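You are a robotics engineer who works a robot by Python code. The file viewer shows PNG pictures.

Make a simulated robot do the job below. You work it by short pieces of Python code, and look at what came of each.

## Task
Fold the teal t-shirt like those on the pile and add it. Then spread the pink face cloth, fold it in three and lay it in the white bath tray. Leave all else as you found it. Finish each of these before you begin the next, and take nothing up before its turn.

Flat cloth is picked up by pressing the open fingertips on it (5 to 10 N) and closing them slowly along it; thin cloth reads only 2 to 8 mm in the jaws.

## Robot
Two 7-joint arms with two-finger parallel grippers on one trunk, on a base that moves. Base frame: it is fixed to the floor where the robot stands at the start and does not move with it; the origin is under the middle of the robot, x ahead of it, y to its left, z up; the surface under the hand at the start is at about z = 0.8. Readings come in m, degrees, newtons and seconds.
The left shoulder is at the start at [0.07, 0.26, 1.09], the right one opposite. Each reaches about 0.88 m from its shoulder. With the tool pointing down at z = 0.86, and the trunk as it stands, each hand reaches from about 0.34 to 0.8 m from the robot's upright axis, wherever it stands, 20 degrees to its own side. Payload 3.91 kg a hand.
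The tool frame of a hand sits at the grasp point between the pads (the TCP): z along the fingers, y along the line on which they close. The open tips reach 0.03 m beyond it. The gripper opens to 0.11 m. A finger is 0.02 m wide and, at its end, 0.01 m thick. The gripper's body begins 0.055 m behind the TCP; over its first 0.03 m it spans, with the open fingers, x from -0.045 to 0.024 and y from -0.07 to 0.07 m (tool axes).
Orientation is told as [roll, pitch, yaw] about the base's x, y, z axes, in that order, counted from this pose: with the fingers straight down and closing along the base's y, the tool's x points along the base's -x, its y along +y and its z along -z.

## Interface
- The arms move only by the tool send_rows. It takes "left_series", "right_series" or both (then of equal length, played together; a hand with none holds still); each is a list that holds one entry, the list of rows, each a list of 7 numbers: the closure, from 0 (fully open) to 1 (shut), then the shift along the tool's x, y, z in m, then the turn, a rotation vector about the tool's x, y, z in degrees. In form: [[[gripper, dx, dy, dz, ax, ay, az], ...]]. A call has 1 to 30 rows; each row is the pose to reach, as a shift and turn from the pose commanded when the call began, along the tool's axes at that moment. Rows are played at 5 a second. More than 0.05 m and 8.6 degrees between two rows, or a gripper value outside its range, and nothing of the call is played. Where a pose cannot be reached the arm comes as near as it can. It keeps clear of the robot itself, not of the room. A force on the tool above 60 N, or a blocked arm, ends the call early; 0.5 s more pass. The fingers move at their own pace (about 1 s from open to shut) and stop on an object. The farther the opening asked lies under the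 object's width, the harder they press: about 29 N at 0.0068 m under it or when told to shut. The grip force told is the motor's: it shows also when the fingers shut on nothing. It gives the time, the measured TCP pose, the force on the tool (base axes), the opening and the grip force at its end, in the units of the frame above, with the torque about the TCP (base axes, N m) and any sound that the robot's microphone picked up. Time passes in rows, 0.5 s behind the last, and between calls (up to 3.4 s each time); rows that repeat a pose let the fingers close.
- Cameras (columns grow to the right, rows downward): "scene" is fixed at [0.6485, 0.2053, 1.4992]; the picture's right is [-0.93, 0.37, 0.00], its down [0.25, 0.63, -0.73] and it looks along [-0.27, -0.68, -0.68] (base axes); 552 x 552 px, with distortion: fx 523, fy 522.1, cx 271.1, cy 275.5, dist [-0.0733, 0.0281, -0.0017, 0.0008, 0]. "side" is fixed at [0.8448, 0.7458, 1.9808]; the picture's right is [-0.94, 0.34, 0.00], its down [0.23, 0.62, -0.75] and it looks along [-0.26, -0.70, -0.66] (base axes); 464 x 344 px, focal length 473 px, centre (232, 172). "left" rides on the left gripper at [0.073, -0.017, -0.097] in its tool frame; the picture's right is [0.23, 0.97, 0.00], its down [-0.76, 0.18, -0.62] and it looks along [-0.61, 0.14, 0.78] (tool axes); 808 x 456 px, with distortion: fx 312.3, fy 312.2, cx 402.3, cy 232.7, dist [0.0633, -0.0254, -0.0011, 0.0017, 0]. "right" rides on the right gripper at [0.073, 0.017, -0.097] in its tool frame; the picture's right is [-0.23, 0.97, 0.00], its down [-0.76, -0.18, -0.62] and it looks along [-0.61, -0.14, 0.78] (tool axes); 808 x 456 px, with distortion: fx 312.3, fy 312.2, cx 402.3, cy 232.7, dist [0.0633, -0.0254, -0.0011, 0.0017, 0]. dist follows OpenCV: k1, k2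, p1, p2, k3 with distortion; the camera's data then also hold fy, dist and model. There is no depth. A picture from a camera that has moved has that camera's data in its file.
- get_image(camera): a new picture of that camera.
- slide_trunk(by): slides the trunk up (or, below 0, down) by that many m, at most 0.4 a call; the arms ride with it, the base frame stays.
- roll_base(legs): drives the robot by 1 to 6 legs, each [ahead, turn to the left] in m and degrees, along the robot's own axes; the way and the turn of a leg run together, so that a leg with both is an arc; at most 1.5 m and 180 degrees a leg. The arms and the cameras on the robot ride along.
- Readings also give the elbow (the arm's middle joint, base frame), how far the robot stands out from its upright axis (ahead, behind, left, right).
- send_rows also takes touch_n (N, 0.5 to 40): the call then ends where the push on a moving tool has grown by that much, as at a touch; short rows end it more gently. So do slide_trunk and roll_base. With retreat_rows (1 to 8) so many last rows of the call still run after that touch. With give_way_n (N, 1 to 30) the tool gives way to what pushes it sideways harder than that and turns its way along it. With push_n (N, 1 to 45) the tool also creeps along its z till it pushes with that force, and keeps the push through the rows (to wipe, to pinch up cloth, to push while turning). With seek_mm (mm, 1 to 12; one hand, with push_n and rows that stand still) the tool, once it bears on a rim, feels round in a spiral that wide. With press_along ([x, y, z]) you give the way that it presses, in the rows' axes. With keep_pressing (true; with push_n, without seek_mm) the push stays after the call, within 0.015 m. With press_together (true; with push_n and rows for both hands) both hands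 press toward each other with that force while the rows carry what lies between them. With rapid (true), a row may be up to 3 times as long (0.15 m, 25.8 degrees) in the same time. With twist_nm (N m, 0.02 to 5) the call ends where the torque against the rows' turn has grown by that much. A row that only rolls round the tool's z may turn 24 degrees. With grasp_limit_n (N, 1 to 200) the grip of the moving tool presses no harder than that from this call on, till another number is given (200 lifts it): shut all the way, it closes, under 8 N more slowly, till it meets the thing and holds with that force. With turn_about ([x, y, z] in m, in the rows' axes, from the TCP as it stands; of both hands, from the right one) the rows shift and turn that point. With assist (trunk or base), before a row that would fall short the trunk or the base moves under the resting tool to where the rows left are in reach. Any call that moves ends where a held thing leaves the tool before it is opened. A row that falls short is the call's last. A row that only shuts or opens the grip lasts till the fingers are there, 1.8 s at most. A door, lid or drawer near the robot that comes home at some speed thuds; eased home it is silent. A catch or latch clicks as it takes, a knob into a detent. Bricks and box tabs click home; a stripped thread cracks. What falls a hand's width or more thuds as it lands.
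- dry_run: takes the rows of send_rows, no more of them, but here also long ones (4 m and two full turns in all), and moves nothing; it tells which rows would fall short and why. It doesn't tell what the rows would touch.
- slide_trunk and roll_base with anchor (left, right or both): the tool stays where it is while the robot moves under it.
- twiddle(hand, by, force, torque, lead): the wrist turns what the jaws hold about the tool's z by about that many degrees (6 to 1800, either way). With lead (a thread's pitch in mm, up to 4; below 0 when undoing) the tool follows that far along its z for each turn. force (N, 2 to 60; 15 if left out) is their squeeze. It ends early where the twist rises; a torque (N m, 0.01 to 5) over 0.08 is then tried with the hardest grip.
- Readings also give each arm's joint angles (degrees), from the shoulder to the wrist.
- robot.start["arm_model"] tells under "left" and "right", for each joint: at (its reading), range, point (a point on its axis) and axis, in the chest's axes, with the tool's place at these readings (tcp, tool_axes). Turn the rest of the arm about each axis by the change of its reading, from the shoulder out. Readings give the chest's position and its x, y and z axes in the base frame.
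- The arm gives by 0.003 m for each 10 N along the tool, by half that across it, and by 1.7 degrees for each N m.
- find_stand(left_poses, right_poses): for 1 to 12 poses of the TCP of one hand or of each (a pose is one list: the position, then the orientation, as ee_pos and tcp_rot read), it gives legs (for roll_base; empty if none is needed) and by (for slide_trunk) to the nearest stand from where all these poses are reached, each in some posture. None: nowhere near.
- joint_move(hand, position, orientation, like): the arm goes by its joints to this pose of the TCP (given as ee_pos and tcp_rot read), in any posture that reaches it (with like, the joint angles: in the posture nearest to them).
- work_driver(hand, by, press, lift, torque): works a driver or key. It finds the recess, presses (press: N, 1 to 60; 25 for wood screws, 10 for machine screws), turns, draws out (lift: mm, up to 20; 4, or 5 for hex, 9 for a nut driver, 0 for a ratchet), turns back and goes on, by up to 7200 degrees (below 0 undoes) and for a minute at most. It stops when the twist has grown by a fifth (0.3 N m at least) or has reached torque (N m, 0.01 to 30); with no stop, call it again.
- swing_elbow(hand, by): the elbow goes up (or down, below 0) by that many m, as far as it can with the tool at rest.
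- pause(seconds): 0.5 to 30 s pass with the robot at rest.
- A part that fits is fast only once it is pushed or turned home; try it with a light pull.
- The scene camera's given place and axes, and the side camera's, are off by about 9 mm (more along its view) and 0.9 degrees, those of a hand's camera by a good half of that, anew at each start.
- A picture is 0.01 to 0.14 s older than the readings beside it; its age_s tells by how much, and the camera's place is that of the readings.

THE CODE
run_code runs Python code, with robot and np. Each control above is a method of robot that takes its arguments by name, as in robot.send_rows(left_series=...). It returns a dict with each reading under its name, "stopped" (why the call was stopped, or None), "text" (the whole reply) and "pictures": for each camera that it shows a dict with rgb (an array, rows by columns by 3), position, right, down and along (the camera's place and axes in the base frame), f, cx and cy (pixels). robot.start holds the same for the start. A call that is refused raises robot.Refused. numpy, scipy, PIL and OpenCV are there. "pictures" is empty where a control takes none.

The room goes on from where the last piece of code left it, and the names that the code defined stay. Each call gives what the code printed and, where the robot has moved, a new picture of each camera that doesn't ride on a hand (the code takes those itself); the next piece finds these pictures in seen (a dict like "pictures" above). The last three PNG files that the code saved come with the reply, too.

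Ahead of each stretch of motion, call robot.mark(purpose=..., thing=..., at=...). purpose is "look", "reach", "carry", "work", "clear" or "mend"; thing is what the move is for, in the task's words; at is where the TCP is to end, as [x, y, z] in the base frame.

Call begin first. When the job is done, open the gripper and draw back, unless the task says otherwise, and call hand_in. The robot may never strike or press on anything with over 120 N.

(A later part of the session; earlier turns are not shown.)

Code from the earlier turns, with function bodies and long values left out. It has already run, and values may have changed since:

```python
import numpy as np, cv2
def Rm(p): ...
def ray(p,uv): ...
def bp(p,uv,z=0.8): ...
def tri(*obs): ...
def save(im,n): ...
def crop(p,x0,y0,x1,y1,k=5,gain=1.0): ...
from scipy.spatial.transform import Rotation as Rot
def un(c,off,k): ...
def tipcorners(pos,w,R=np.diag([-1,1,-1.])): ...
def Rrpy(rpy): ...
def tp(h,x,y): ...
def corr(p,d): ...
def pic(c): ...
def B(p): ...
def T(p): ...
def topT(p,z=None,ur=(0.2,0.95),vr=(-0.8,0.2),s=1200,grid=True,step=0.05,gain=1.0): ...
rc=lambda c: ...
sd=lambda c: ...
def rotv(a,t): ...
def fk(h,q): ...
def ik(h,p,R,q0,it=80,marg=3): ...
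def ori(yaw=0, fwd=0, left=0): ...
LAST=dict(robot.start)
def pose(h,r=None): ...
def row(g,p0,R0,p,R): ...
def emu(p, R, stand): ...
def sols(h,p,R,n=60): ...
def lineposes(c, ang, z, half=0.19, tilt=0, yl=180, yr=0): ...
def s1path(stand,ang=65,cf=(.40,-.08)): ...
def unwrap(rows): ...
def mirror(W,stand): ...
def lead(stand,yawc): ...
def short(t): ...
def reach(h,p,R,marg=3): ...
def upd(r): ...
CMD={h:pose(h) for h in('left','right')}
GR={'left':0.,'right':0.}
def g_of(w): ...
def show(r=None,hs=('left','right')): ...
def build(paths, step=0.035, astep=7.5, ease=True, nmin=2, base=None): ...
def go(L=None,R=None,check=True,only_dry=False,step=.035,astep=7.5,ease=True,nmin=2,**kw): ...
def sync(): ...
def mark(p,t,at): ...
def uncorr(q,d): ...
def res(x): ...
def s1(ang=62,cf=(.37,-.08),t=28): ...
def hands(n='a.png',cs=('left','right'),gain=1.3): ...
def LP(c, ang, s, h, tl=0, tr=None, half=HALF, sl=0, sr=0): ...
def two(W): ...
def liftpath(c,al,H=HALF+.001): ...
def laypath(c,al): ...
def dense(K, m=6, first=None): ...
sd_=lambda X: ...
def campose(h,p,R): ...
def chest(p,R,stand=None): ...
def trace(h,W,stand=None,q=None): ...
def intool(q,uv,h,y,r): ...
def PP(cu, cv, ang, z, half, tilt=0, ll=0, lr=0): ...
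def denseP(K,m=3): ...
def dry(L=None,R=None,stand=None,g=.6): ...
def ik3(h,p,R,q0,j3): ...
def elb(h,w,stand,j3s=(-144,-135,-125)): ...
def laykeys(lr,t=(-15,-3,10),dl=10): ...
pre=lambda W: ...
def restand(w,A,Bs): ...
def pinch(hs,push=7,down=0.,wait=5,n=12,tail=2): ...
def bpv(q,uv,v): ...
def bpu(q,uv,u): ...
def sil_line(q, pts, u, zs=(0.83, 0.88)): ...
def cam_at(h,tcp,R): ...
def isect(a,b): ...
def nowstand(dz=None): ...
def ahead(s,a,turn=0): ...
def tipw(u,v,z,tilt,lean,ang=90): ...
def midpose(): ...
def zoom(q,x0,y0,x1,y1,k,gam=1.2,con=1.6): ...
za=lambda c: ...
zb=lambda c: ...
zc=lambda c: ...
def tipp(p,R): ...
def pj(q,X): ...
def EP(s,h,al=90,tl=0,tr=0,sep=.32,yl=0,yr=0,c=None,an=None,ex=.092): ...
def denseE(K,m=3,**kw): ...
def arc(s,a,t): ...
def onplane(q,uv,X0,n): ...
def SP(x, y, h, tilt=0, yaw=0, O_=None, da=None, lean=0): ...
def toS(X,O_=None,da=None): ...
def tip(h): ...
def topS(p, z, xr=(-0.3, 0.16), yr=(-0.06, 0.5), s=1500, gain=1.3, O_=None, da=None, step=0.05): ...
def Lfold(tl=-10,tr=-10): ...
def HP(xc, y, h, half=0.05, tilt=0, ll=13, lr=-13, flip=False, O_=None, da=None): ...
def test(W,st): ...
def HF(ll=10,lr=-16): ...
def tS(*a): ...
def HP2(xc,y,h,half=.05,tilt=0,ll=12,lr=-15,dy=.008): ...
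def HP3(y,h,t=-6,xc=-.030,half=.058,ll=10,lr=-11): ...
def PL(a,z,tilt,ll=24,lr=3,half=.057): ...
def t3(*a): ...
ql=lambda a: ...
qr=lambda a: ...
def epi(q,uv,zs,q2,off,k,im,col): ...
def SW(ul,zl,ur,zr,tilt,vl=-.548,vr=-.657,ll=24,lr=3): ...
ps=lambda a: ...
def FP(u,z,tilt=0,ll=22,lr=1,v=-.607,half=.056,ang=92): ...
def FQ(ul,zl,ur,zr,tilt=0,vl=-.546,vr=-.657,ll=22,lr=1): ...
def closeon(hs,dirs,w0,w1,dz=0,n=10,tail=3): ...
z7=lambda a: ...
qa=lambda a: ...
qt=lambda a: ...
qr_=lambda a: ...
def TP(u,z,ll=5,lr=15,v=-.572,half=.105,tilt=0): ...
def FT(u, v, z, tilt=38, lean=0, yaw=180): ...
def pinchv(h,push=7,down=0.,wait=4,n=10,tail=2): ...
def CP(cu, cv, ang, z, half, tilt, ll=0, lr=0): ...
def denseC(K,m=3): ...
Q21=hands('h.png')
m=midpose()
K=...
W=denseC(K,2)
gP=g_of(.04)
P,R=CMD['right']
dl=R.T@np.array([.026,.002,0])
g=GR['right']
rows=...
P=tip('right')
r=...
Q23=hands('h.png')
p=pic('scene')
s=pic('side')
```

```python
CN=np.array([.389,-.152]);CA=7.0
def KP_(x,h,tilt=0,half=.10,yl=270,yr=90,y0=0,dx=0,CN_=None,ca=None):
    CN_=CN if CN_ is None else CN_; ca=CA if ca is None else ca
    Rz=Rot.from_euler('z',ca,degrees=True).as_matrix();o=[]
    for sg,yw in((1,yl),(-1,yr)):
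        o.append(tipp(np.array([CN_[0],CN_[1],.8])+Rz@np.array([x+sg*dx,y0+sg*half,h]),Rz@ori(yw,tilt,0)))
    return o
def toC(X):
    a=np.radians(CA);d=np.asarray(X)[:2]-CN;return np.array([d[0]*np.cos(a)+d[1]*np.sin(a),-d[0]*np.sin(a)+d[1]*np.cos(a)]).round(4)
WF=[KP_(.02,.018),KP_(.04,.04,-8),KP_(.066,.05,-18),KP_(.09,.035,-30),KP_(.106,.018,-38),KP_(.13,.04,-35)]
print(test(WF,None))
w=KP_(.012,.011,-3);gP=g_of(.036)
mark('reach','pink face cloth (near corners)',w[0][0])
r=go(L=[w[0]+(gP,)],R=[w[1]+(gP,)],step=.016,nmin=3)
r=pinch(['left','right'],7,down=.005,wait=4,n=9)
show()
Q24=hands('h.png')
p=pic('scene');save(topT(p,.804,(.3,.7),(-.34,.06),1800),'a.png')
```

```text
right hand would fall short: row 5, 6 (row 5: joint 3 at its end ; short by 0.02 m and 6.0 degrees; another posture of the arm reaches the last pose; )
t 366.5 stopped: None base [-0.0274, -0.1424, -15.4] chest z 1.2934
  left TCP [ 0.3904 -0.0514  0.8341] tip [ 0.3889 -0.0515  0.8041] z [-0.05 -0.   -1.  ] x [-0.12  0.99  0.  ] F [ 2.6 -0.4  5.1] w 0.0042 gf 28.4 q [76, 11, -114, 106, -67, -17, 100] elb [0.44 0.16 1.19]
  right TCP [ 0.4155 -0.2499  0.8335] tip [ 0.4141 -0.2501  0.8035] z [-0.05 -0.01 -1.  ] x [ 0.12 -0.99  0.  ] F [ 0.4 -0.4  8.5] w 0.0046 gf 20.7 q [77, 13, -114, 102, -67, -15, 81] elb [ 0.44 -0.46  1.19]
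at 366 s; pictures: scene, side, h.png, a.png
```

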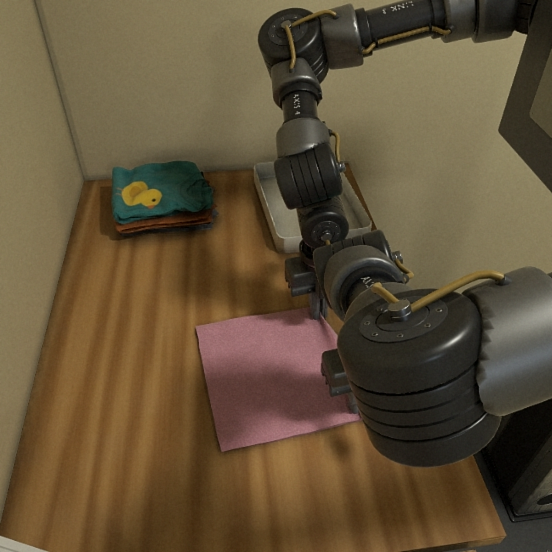

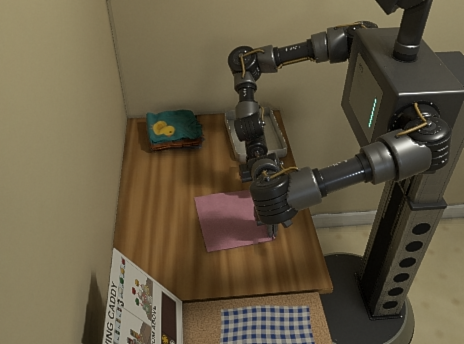

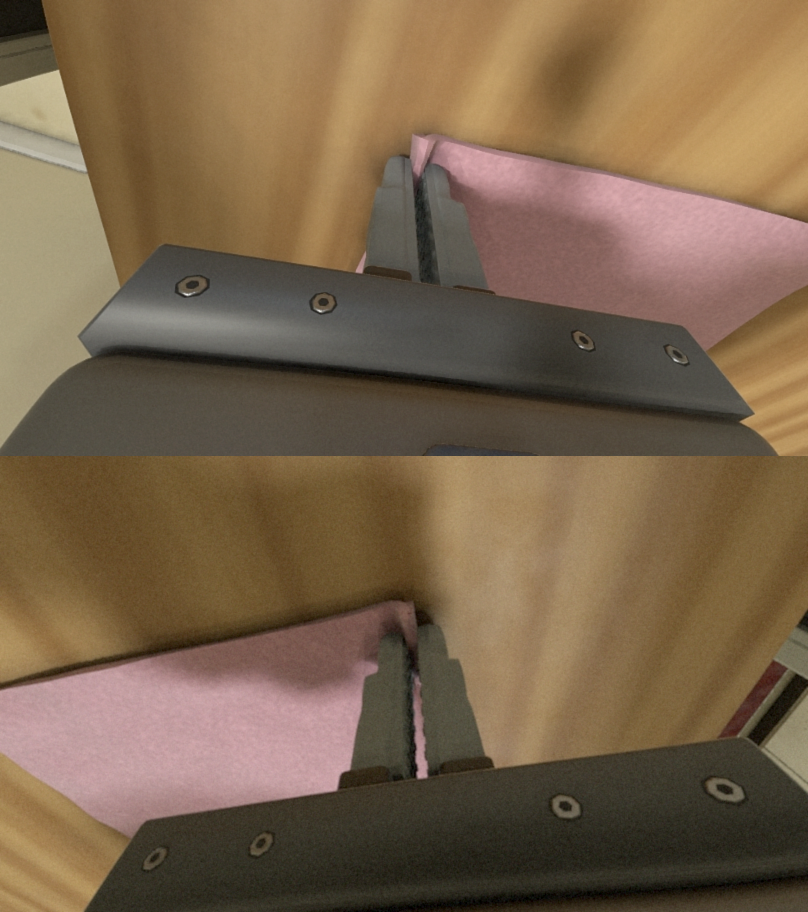

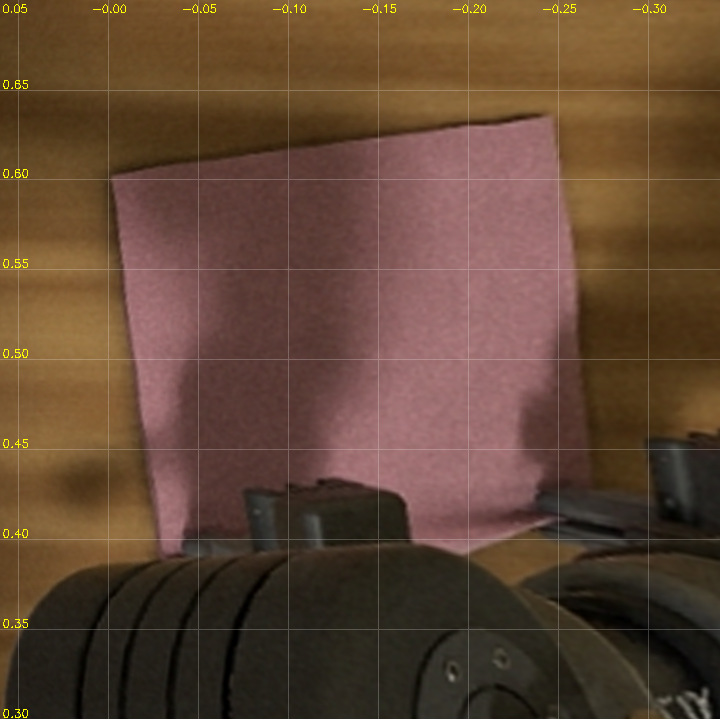

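```python
WF=[KP_(.017,.018,-3),KP_(.04,.043,-8),KP_(.068,.054,-15),KP_(.095,.038,-22),KP_(.114,.017,-26)]
print(test(WF+[KP_(.135,.035,-18)],None))
mark('work','pink face cloth (fold the near third)',WF[-1][0][0])
r=go(**two(WF),step=.012,astep=4)
show()
Q25=hands('h.png')
p=pic('scene');s=pic('side');save(np.hstack([topT(p,.81,(.35,.7),(-.34,.06),1800),topT(s,.81,(.35,.7),(-.34,.06),1800)]),'a.png')
```

```text
every row is in reach
t 370.1 stopped: None base [-0.0274, -0.1424, -15.4] chest z 1.2938
  left TCP [ 0.5033 -0.0372  0.8412] tip [ 0.4902 -0.0388  0.8142] z [-0.44 -0.05 -0.9 ] x [-0.12  0.99 -0.  ] F [ 0.9 -0.2  0.4] w 0.0042 gf 29.0 q [78, 2, -119, 57, -71, 29, 62] elb [0.45 0.1  1.2 ]
  right TCP [ 0.5274 -0.2362  0.8405] tip [ 0.5143 -0.2378  0.8136] z [-0.44 -0.06 -0.9 ] x [ 0.12 -0.99  0.  ] F [-2.  -0.3 -1.5] w 0.0044 gf 20.0 q [78, -13, -138, 35, -72, 47, 43] elb [ 0.43 -0.3   1.19]
at 370 s; pictures: scene, side, h.png, a.png
```

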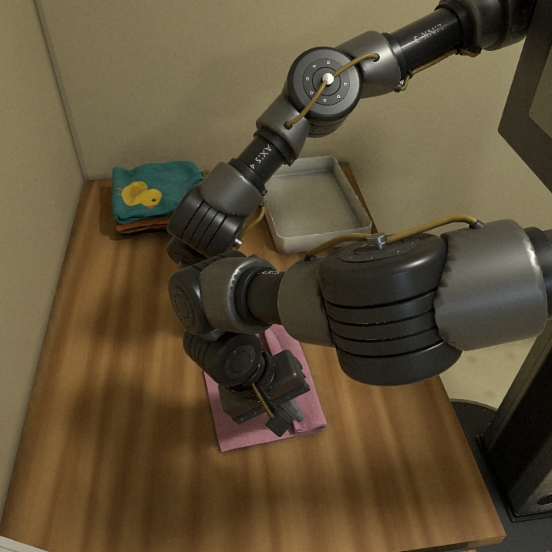

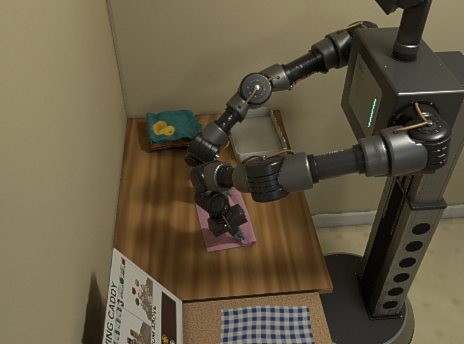

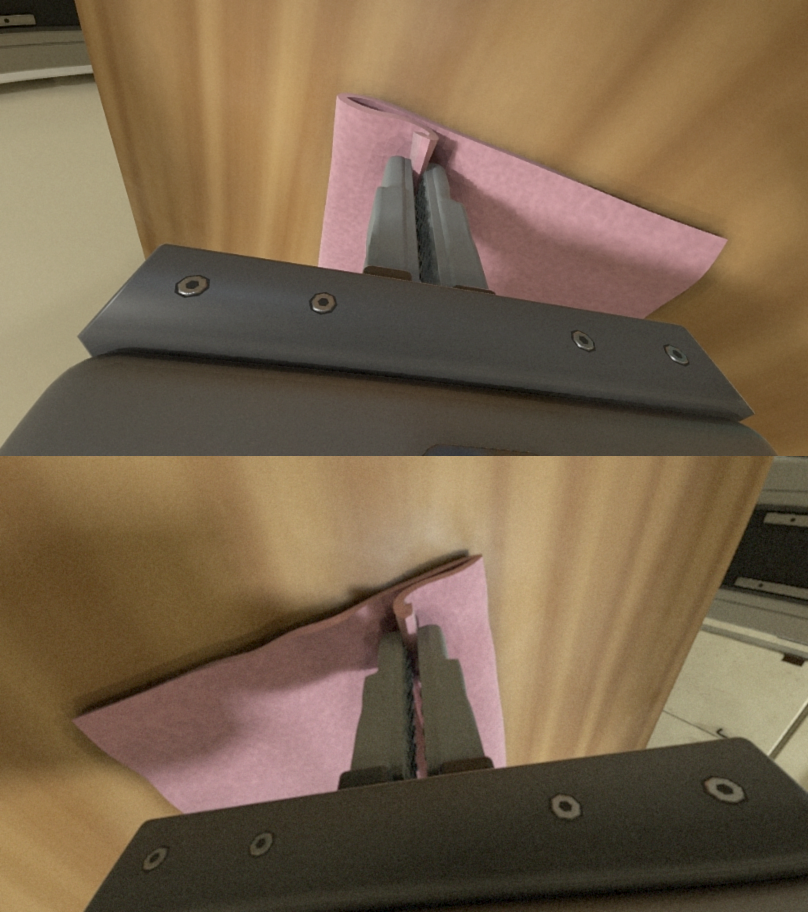

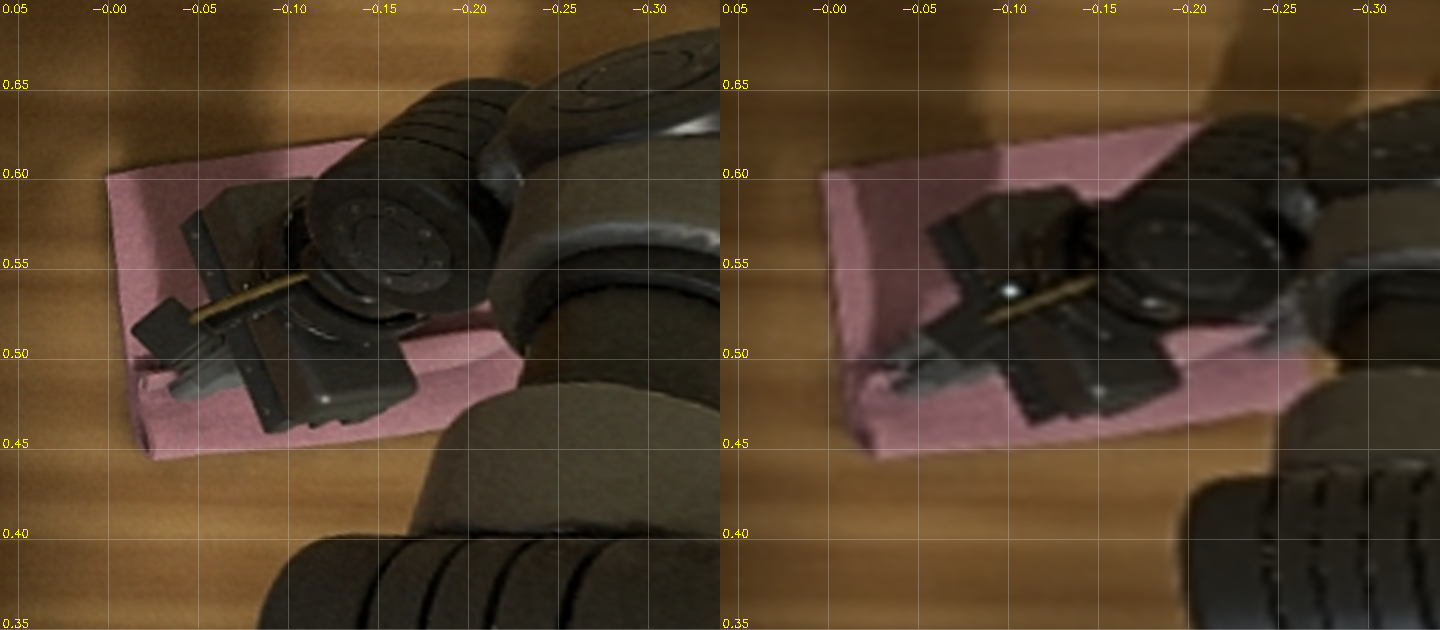

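```python
mark('clear','pink face cloth',KP_(.135,.035,-18)[0][0])
w1=KP_(.119,.019,-25);w2=KP_(.137,.03,-18)
r=go(L=[w1[0]+(g_of(.014),),w2[0]+(g_of(.022),)],R=[w1[1]+(g_of(.014),),w2[1]+(g_of(.022),)],nmin=5,ease=False)
w3=KP_(.18,.055,-5);w4=KP_(.22,.04,3)
mark('reach','pink face cloth (far corners)',w4[0][0])
r=go(L=[w3[0]+(gP,),w4[0]+(gP,)],R=[w3[1]+(gP,),w4[1]+(gP,)],step=.022)
show()
Q26=hands('h.png')
def topC(q,z,s=2000,gain=1.3): return topS(q,z,(.02,.28),(-.16,.16),s,gain,O_=CN,da=CA-90)
p=pic('scene');s=pic('side');save(np.vstack([np.hstack([topC(p,.808),topC(s,.808)]),np.hstack([topC(Q26['left'],.805),topC(Q26['right'],.805)])]),'a.png')
```

```text
t 373.8 stopped: None base [-0.0274, -0.1424, -15.4] chest z 1.2944
  left TCP [ 0.5935 -0.0266  0.8668] tip [ 0.595  -0.0263  0.8368] z [ 0.05  0.01 -1.  ] x [-0.12  0.99  0.  ] F [ 0.8 -0.4  0. ] w 0.036 gf 0.0 q [84, 8, -117, 69, -61, 1, 71] elb [0.45 0.14 1.24]
  right TCP [ 0.6177 -0.2254  0.8651] tip [ 0.6191 -0.2252  0.8351] z [ 0.05  0.   -1.  ] x [ 0.12 -0.99  0.  ] F [-2.  -0.3 -2.4] w 0.0358 gf 0.1 q [83, -1, -120, 55, -60, 8, 54] elb [ 0.45 -0.37  1.23]
at 374 s; pictures: scene, side, h.png, a.png
```

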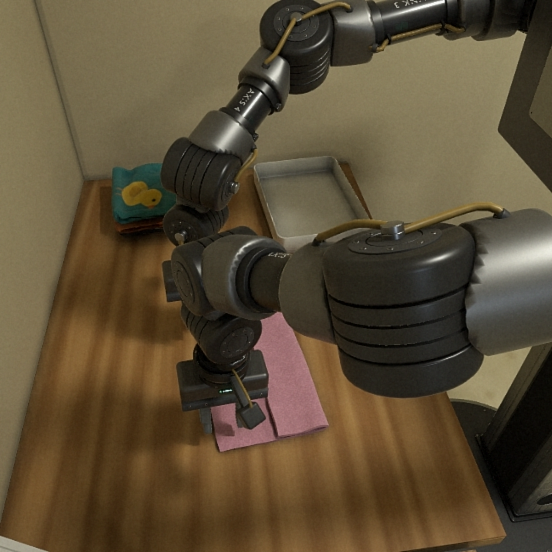

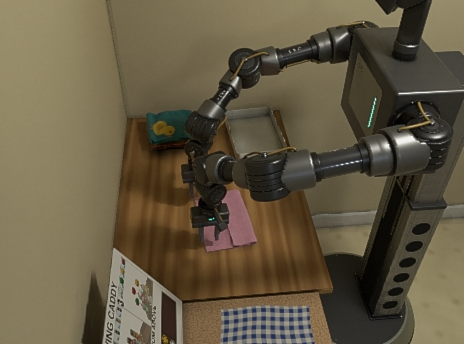

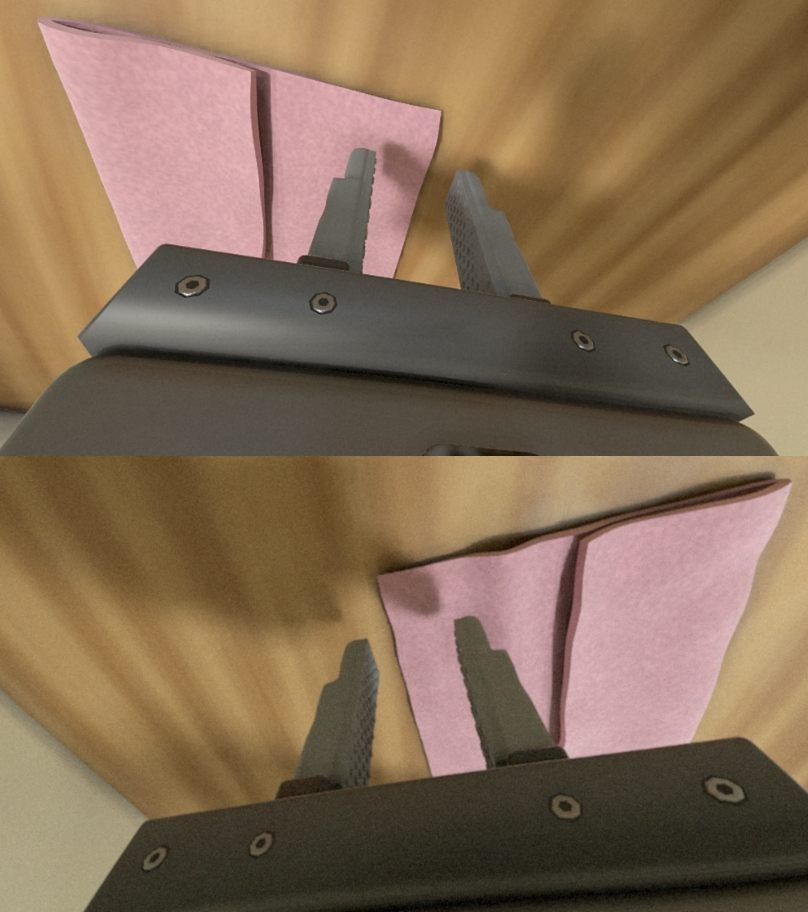

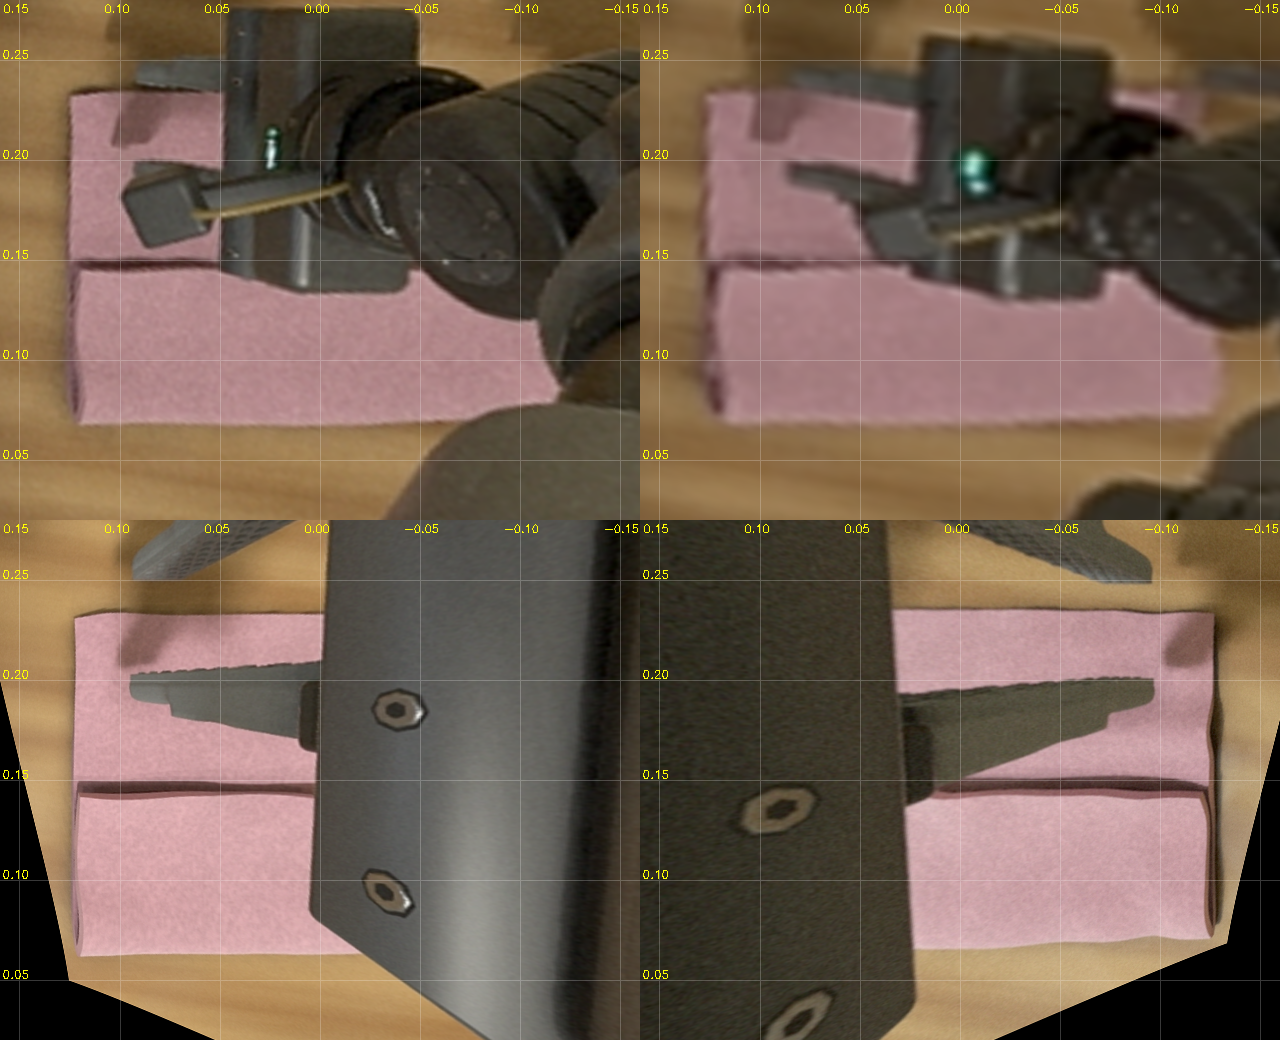

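```python
w=KP_(.222,.011,3)
r=go(**two([w]),step=.016,nmin=3)
r=pinch(['left','right'],7,down=.005,wait=4,n=9)
show()
p=pic('scene');Q27={c:pic(c) for c in('left','right')};save(np.hstack([topC(p,.808),topC(Q27['left'],.807),topC(Q27['right'],.807)]),'b.png')
if min(LAST['left_grip_width'],LAST['right_grip_width'])>.0025:
    WF=[KP_(.217,.018,3),KP_(.195,.045,9),KP_(.165,.058,18),KP_(.138,.044,30),KP_(.119,.024,40)]
    mark('work','pink face cloth (fold the far third)',WF[-1][0][0])
    r=go(**two(WF),step=.012,astep=4.5)
    show()
Q28=hands('h.png')
p=pic('scene');s=pic('side');save(np.vstack([np.hstack([topC(p,.812),topC(s,.812)]),np.hstack([topC(Q28['left'],.812),topC(Q28['right'],.812)])]),'a.png')
```

```text
t 379.6 stopped: None base [-0.0274, -0.1424, -15.4] chest z 1.2945
  left TCP [ 0.5951 -0.0259  0.8348] tip [ 0.5967 -0.0257  0.8048] z [ 0.05  0.   -1.  ] x [-0.12  0.99 -0.  ] F [-0.7 -1.2  7.1] w 0.004 gf 28.6 q [80, 6, -118, 64, -58, 1, 68] elb [0.45 0.13 1.22]
  right TCP [ 0.6187 -0.2243  0.834 ] tip [ 0.6201 -0.224   0.804 ] z [ 0.05  0.01 -1.  ] x [ 0.12 -0.99 -0.  ] F [-3.1  0.9  7.5] w 0.0042 gf 29.4 q [79, -3, -121, 48, -58, 9, 51] elb [ 0.44 -0.36  1.21]
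t 383.4 stopped: None base [-0.0274, -0.1424, -15.4] chest z 1.2946
  left TCP [ 0.4765 -0.0408  0.8439] tip [ 0.4954 -0.0383  0.8208] z [ 0.63  0.08 -0.77] x [-0.13  0.99  0.  ] F [ 1.  -1.3  0.4] w 0.0038 gf 29.7 q [78, -2, -131, 106, -80, -56, 130] elb [0.44 0.08 1.2 ]
  right TCP [ 0.5015 -0.2401  0.8427] tip [ 0.5205 -0.2379  0.8197] z [ 0.64  0.07 -0.77] x [ 0.13 -0.99  0.01] F [-0.3  0.6 -1.5] w 0.004 gf 28.5 q [76, 11, -125, 106, -51, -62, 80] elb [ 0.44 -0.45  1.19]
at 383 s; pictures: scene, side, b.png, h.png, a.png
```

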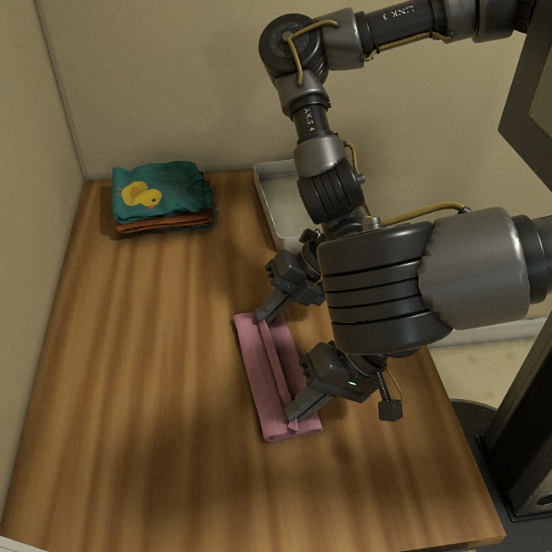

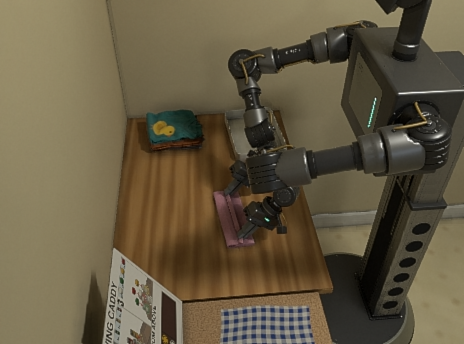

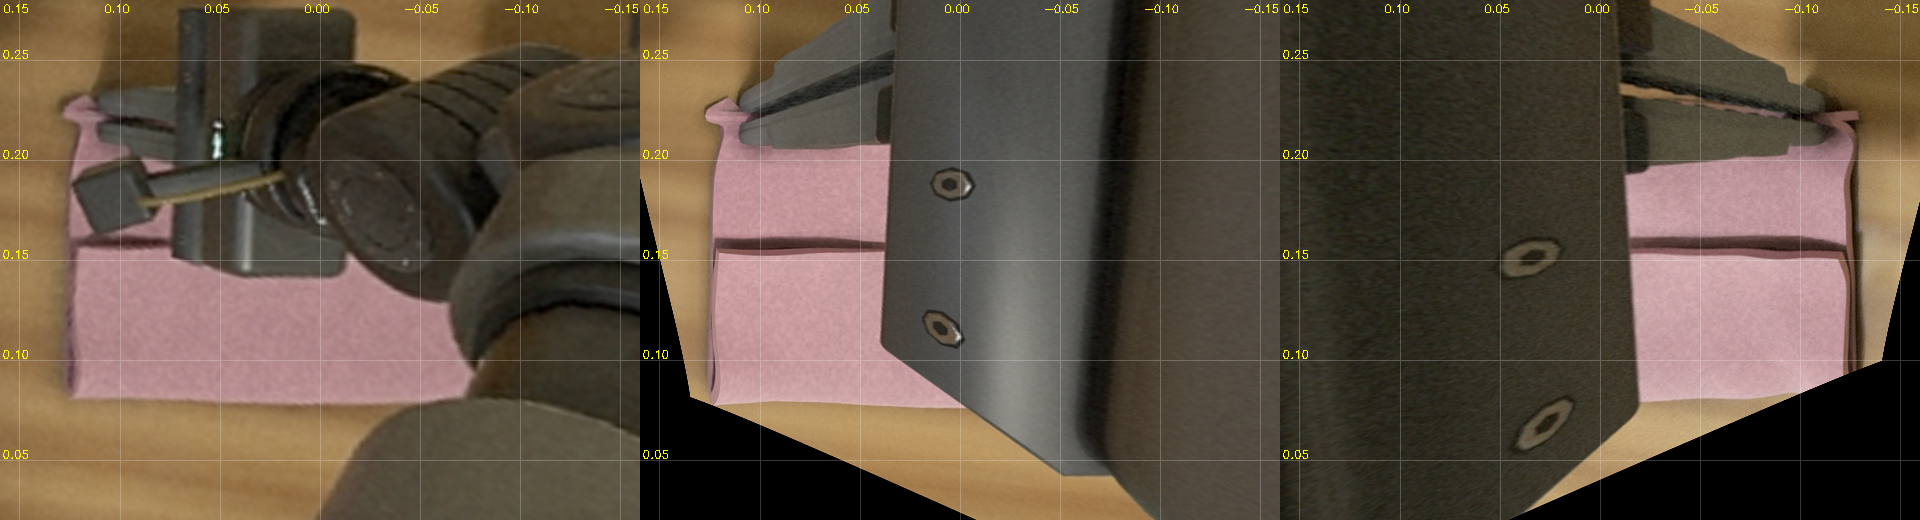

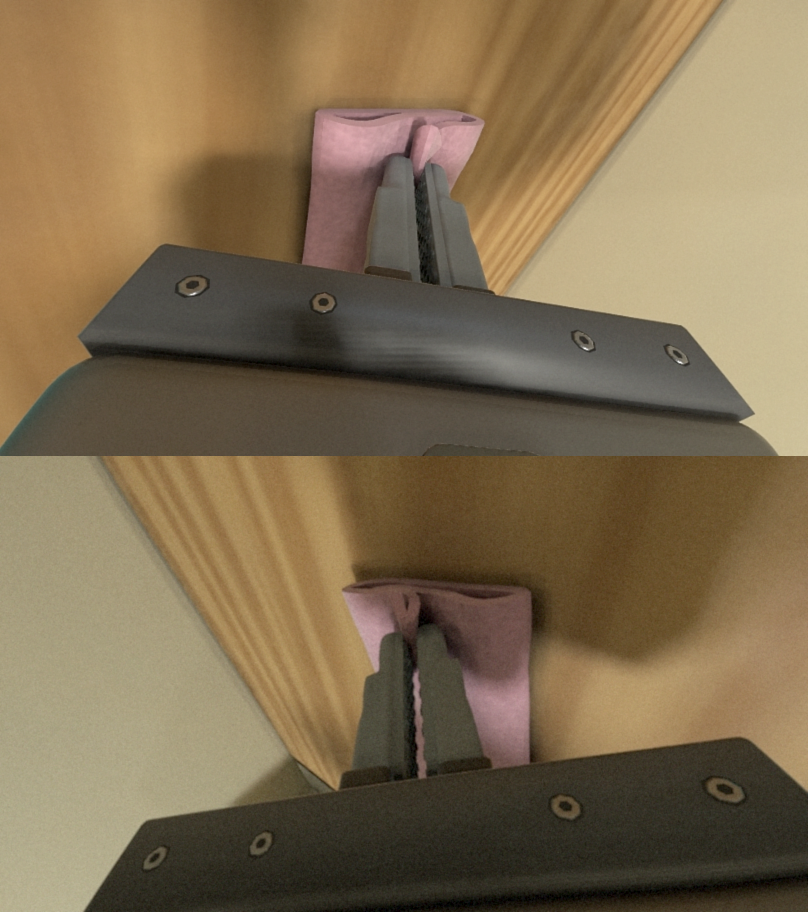

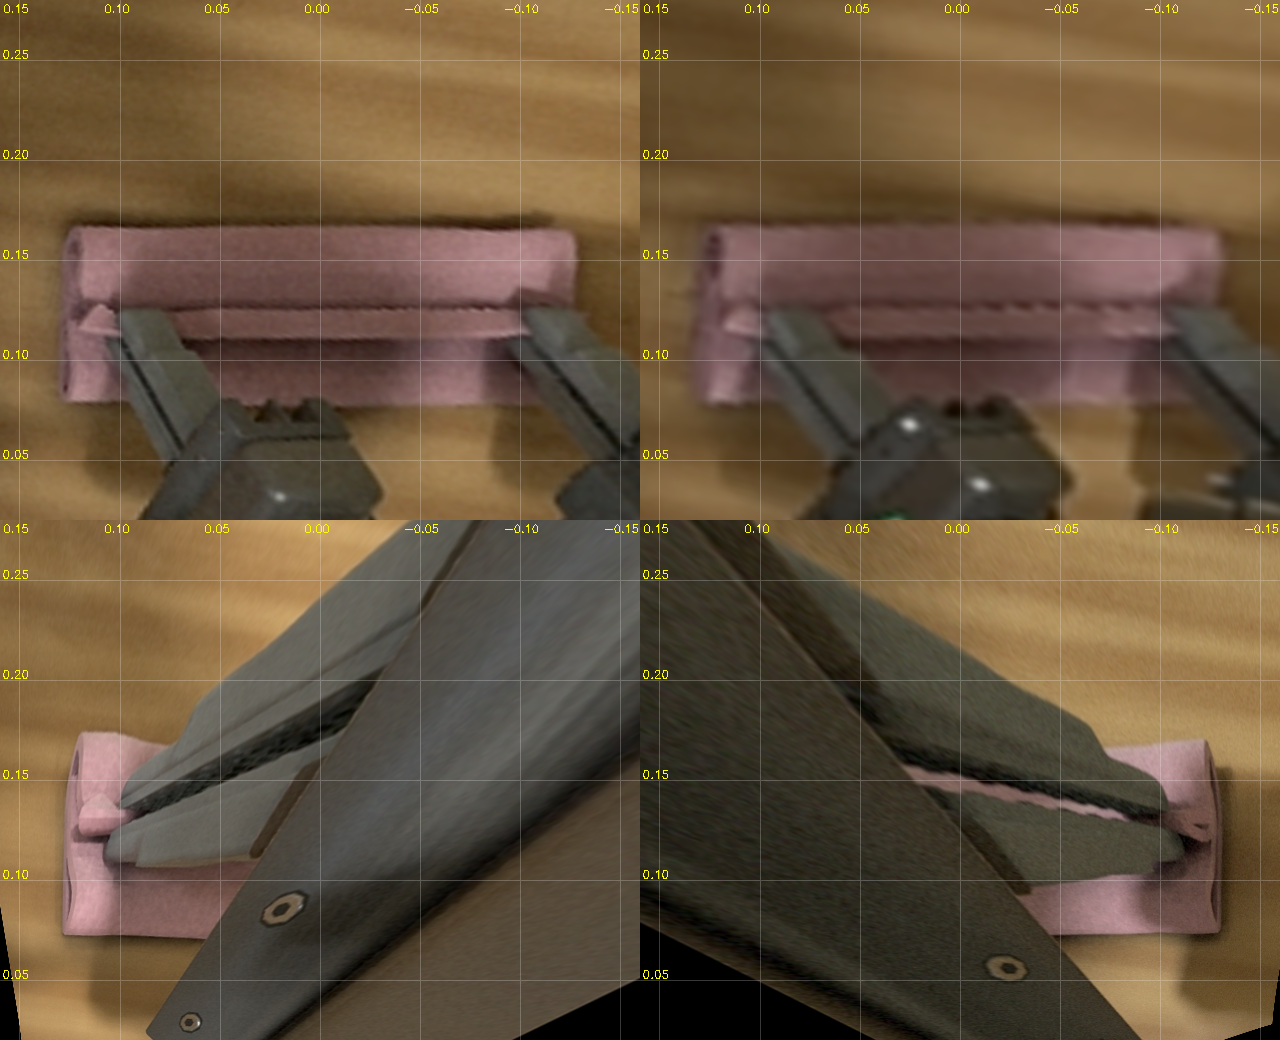

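```python
import inspect
hands('h.png')
q=pic('scene'); save(q['rgb'],'a.png')
show()
```

```text
t 383.4 stopped: None base [-0.0274, -0.1424, -15.4] chest z 1.2946
  left TCP [ 0.4765 -0.0408  0.8439] tip [ 0.4954 -0.0383  0.8208] z [ 0.63  0.08 -0.77] x [-0.13  0.99  0.  ] F [ 1.  -1.3  0.4] w 0.0038 gf 29.7 q [78, -2, -131, 106, -80, -56, 130] elb [0.44 0.08 1.2 ]
  right TCP [ 0.5015 -0.2401  0.8427] tip [ 0.5205 -0.2379  0.8197] z [ 0.64  0.07 -0.77] x [ 0.13 -0.99  0.01] F [-0.3  0.6 -1.5] w 0.004 gf 28.5 q [76, 11, -125, 106, -51, -62, 80] elb [ 0.44 -0.45  1.19]
at 383 s; pictures: h.png, a.png
```

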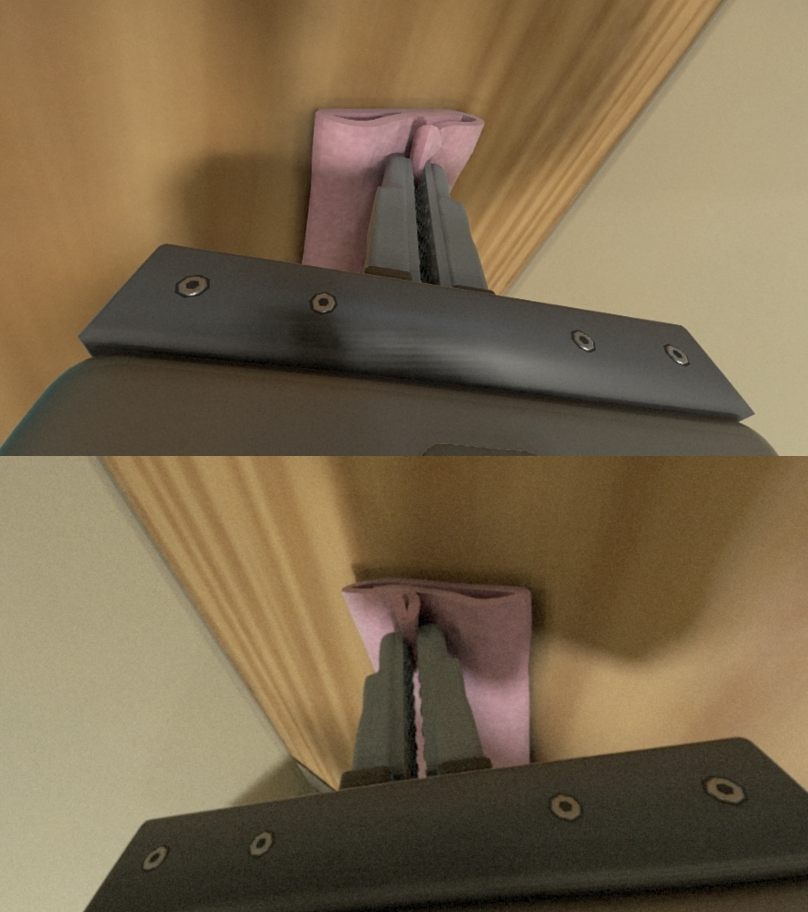

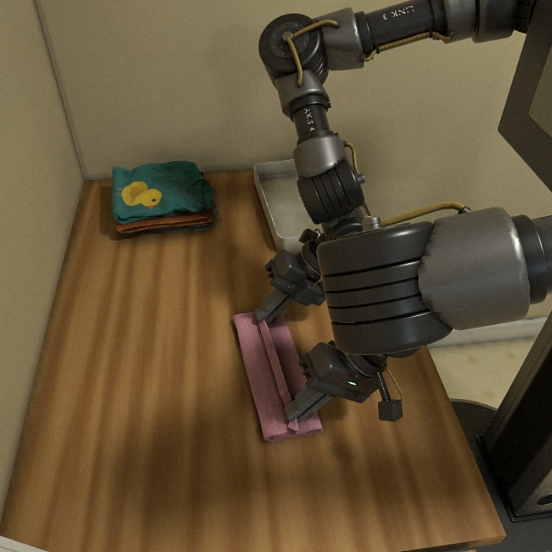

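```python
Q={c:pic(c) for c in ('left','right','scene','side')}
save(np.vstack([zoom(Q['left'],290,80,510,220,4,gam=1.3),zoom(Q['right'],325,100,545,240,4,gam=1.5)]),'h.png')
save(zoom(Q['scene'],210,280,350,460,5),'a.png')
```

```text
at 383 s; pictures: h.png, a.png
```

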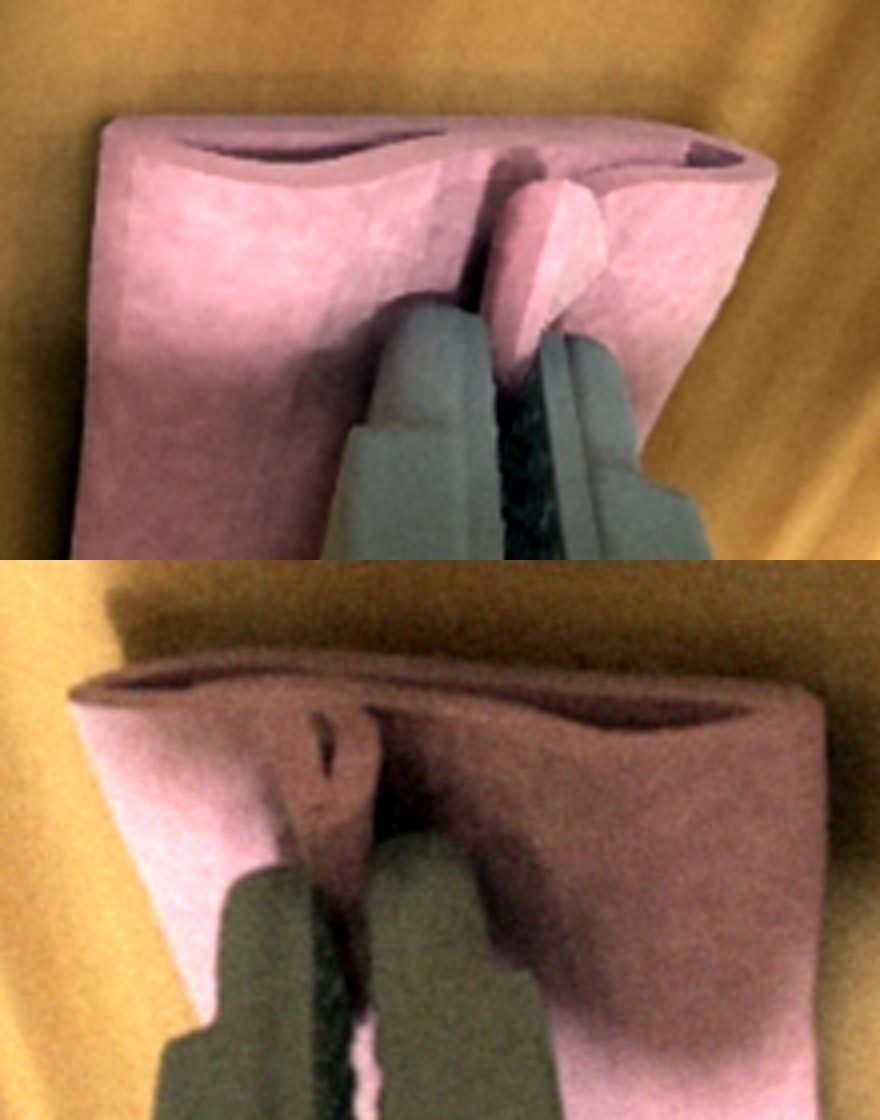

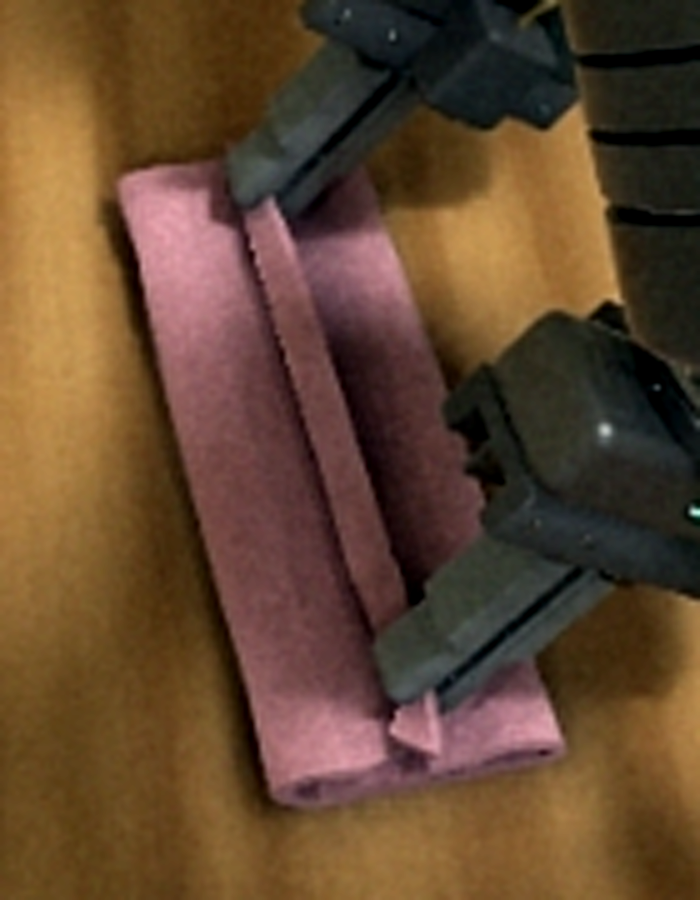

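```python
W=[]
for (x,h,t),w in (((.114,.026,39),.014),((.096,.037,32),.022)):
    k=KP_(x,h,t); W.append([(k[0][0],k[0][1],g_of(w)),(k[1][0],k[1][1],g_of(w))])
mark('clear','pink face cloth',W[-1][0][0])
r=go(**two(W),nmin=5,ease=False); show()
Q={c:pic(c) for c in ('left','right','scene','side')}
save(np.vstack([zoom(Q['left'],250,60,550,260,3,gam=1.3),zoom(Q['right'],270,60,570,260,3,gam=1.5)]),'h.png')
save(zoom(Q['scene'],210,280,350,460,5),'a.png')
```

```text
t 385.0 stopped: None base [-0.0274, -0.1424, -15.4] chest z 1.2933
  left TCP [ 0.4569 -0.0434  0.8593] tip [ 0.4726 -0.0415  0.8338] z [ 0.52  0.06 -0.85] x [-0.13  0.99 -0.  ] F [ 0.7 -0.5  0.1] w 0.0212 gf 0.0 q [83, -1, -130, 112, -74, -48, 128] elb [0.45 0.08 1.23]
  right TCP [ 0.4818 -0.2429  0.858 ] tip [ 0.4976 -0.241   0.8326] z [ 0.53  0.06 -0.85] x [ 0.13 -0.99  0.01] F [-0.7 -0.1 -2.3] w 0.022 gf 0.1 q [78, 12, -120, 110, -62, -54, 88] elb [ 0.44 -0.46  1.2 ]
at 385 s; pictures: scene, side, h.png, a.png
```

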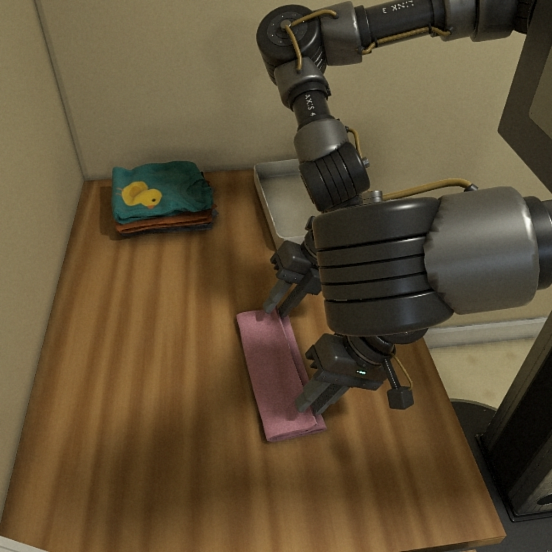

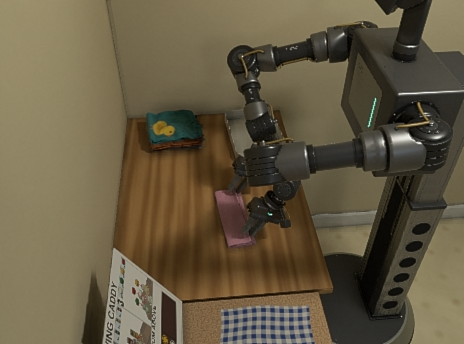

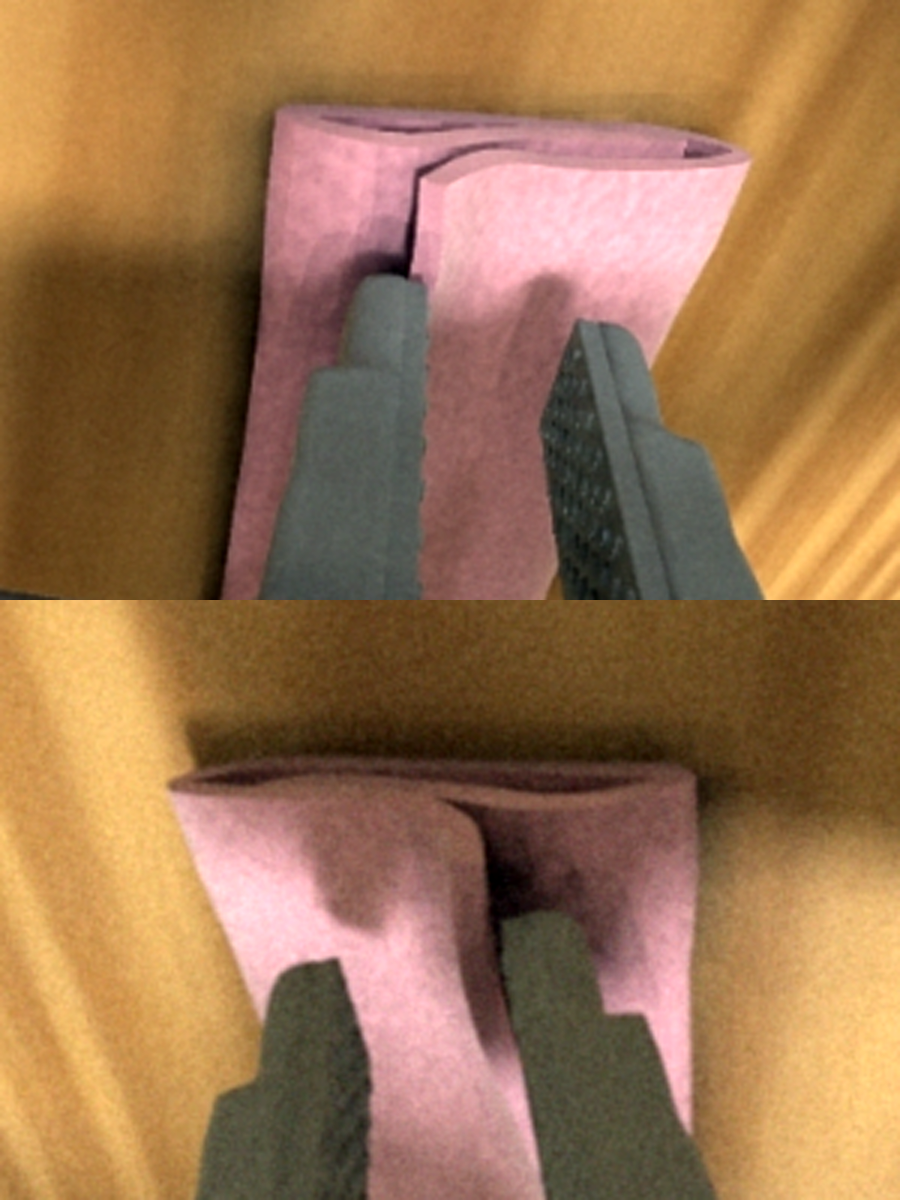

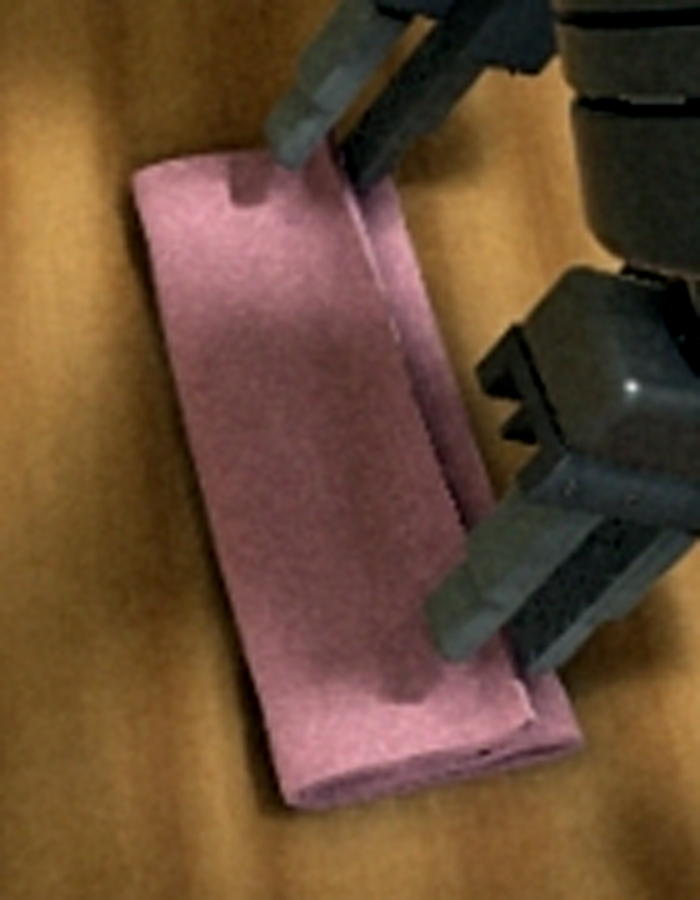

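```python
def fromC(x,y):
    a=np.radians(CA);return CN[0]+x*np.cos(a)-y*np.sin(a),CN[1]+x*np.sin(a)+y*np.cos(a)
cu,cv=fromC(.120,-.002);print(cu,cv)
def wg(k,w): return [(k[0][0],k[0][1],g_of(w)),(k[1][0],k[1][1],g_of(w))]
W=[wg(KP_(.080,.052,25),.028),wg(KP_(.092,.072,12,half=.103,yl=238,yr=122),.034),wg(KP_(.114,.068,3,half=.106,yl=200,yr=160),.04),wg(CP(cu,cv,97,.855,.108,0,7,-7),.04)]
go(**two(W),only_dry=True)
```

```text
0.5083492768837689 -0.13936077109466494
rows 19 DRY: every row is in reach
at 385 s; pictures: scene, side
```

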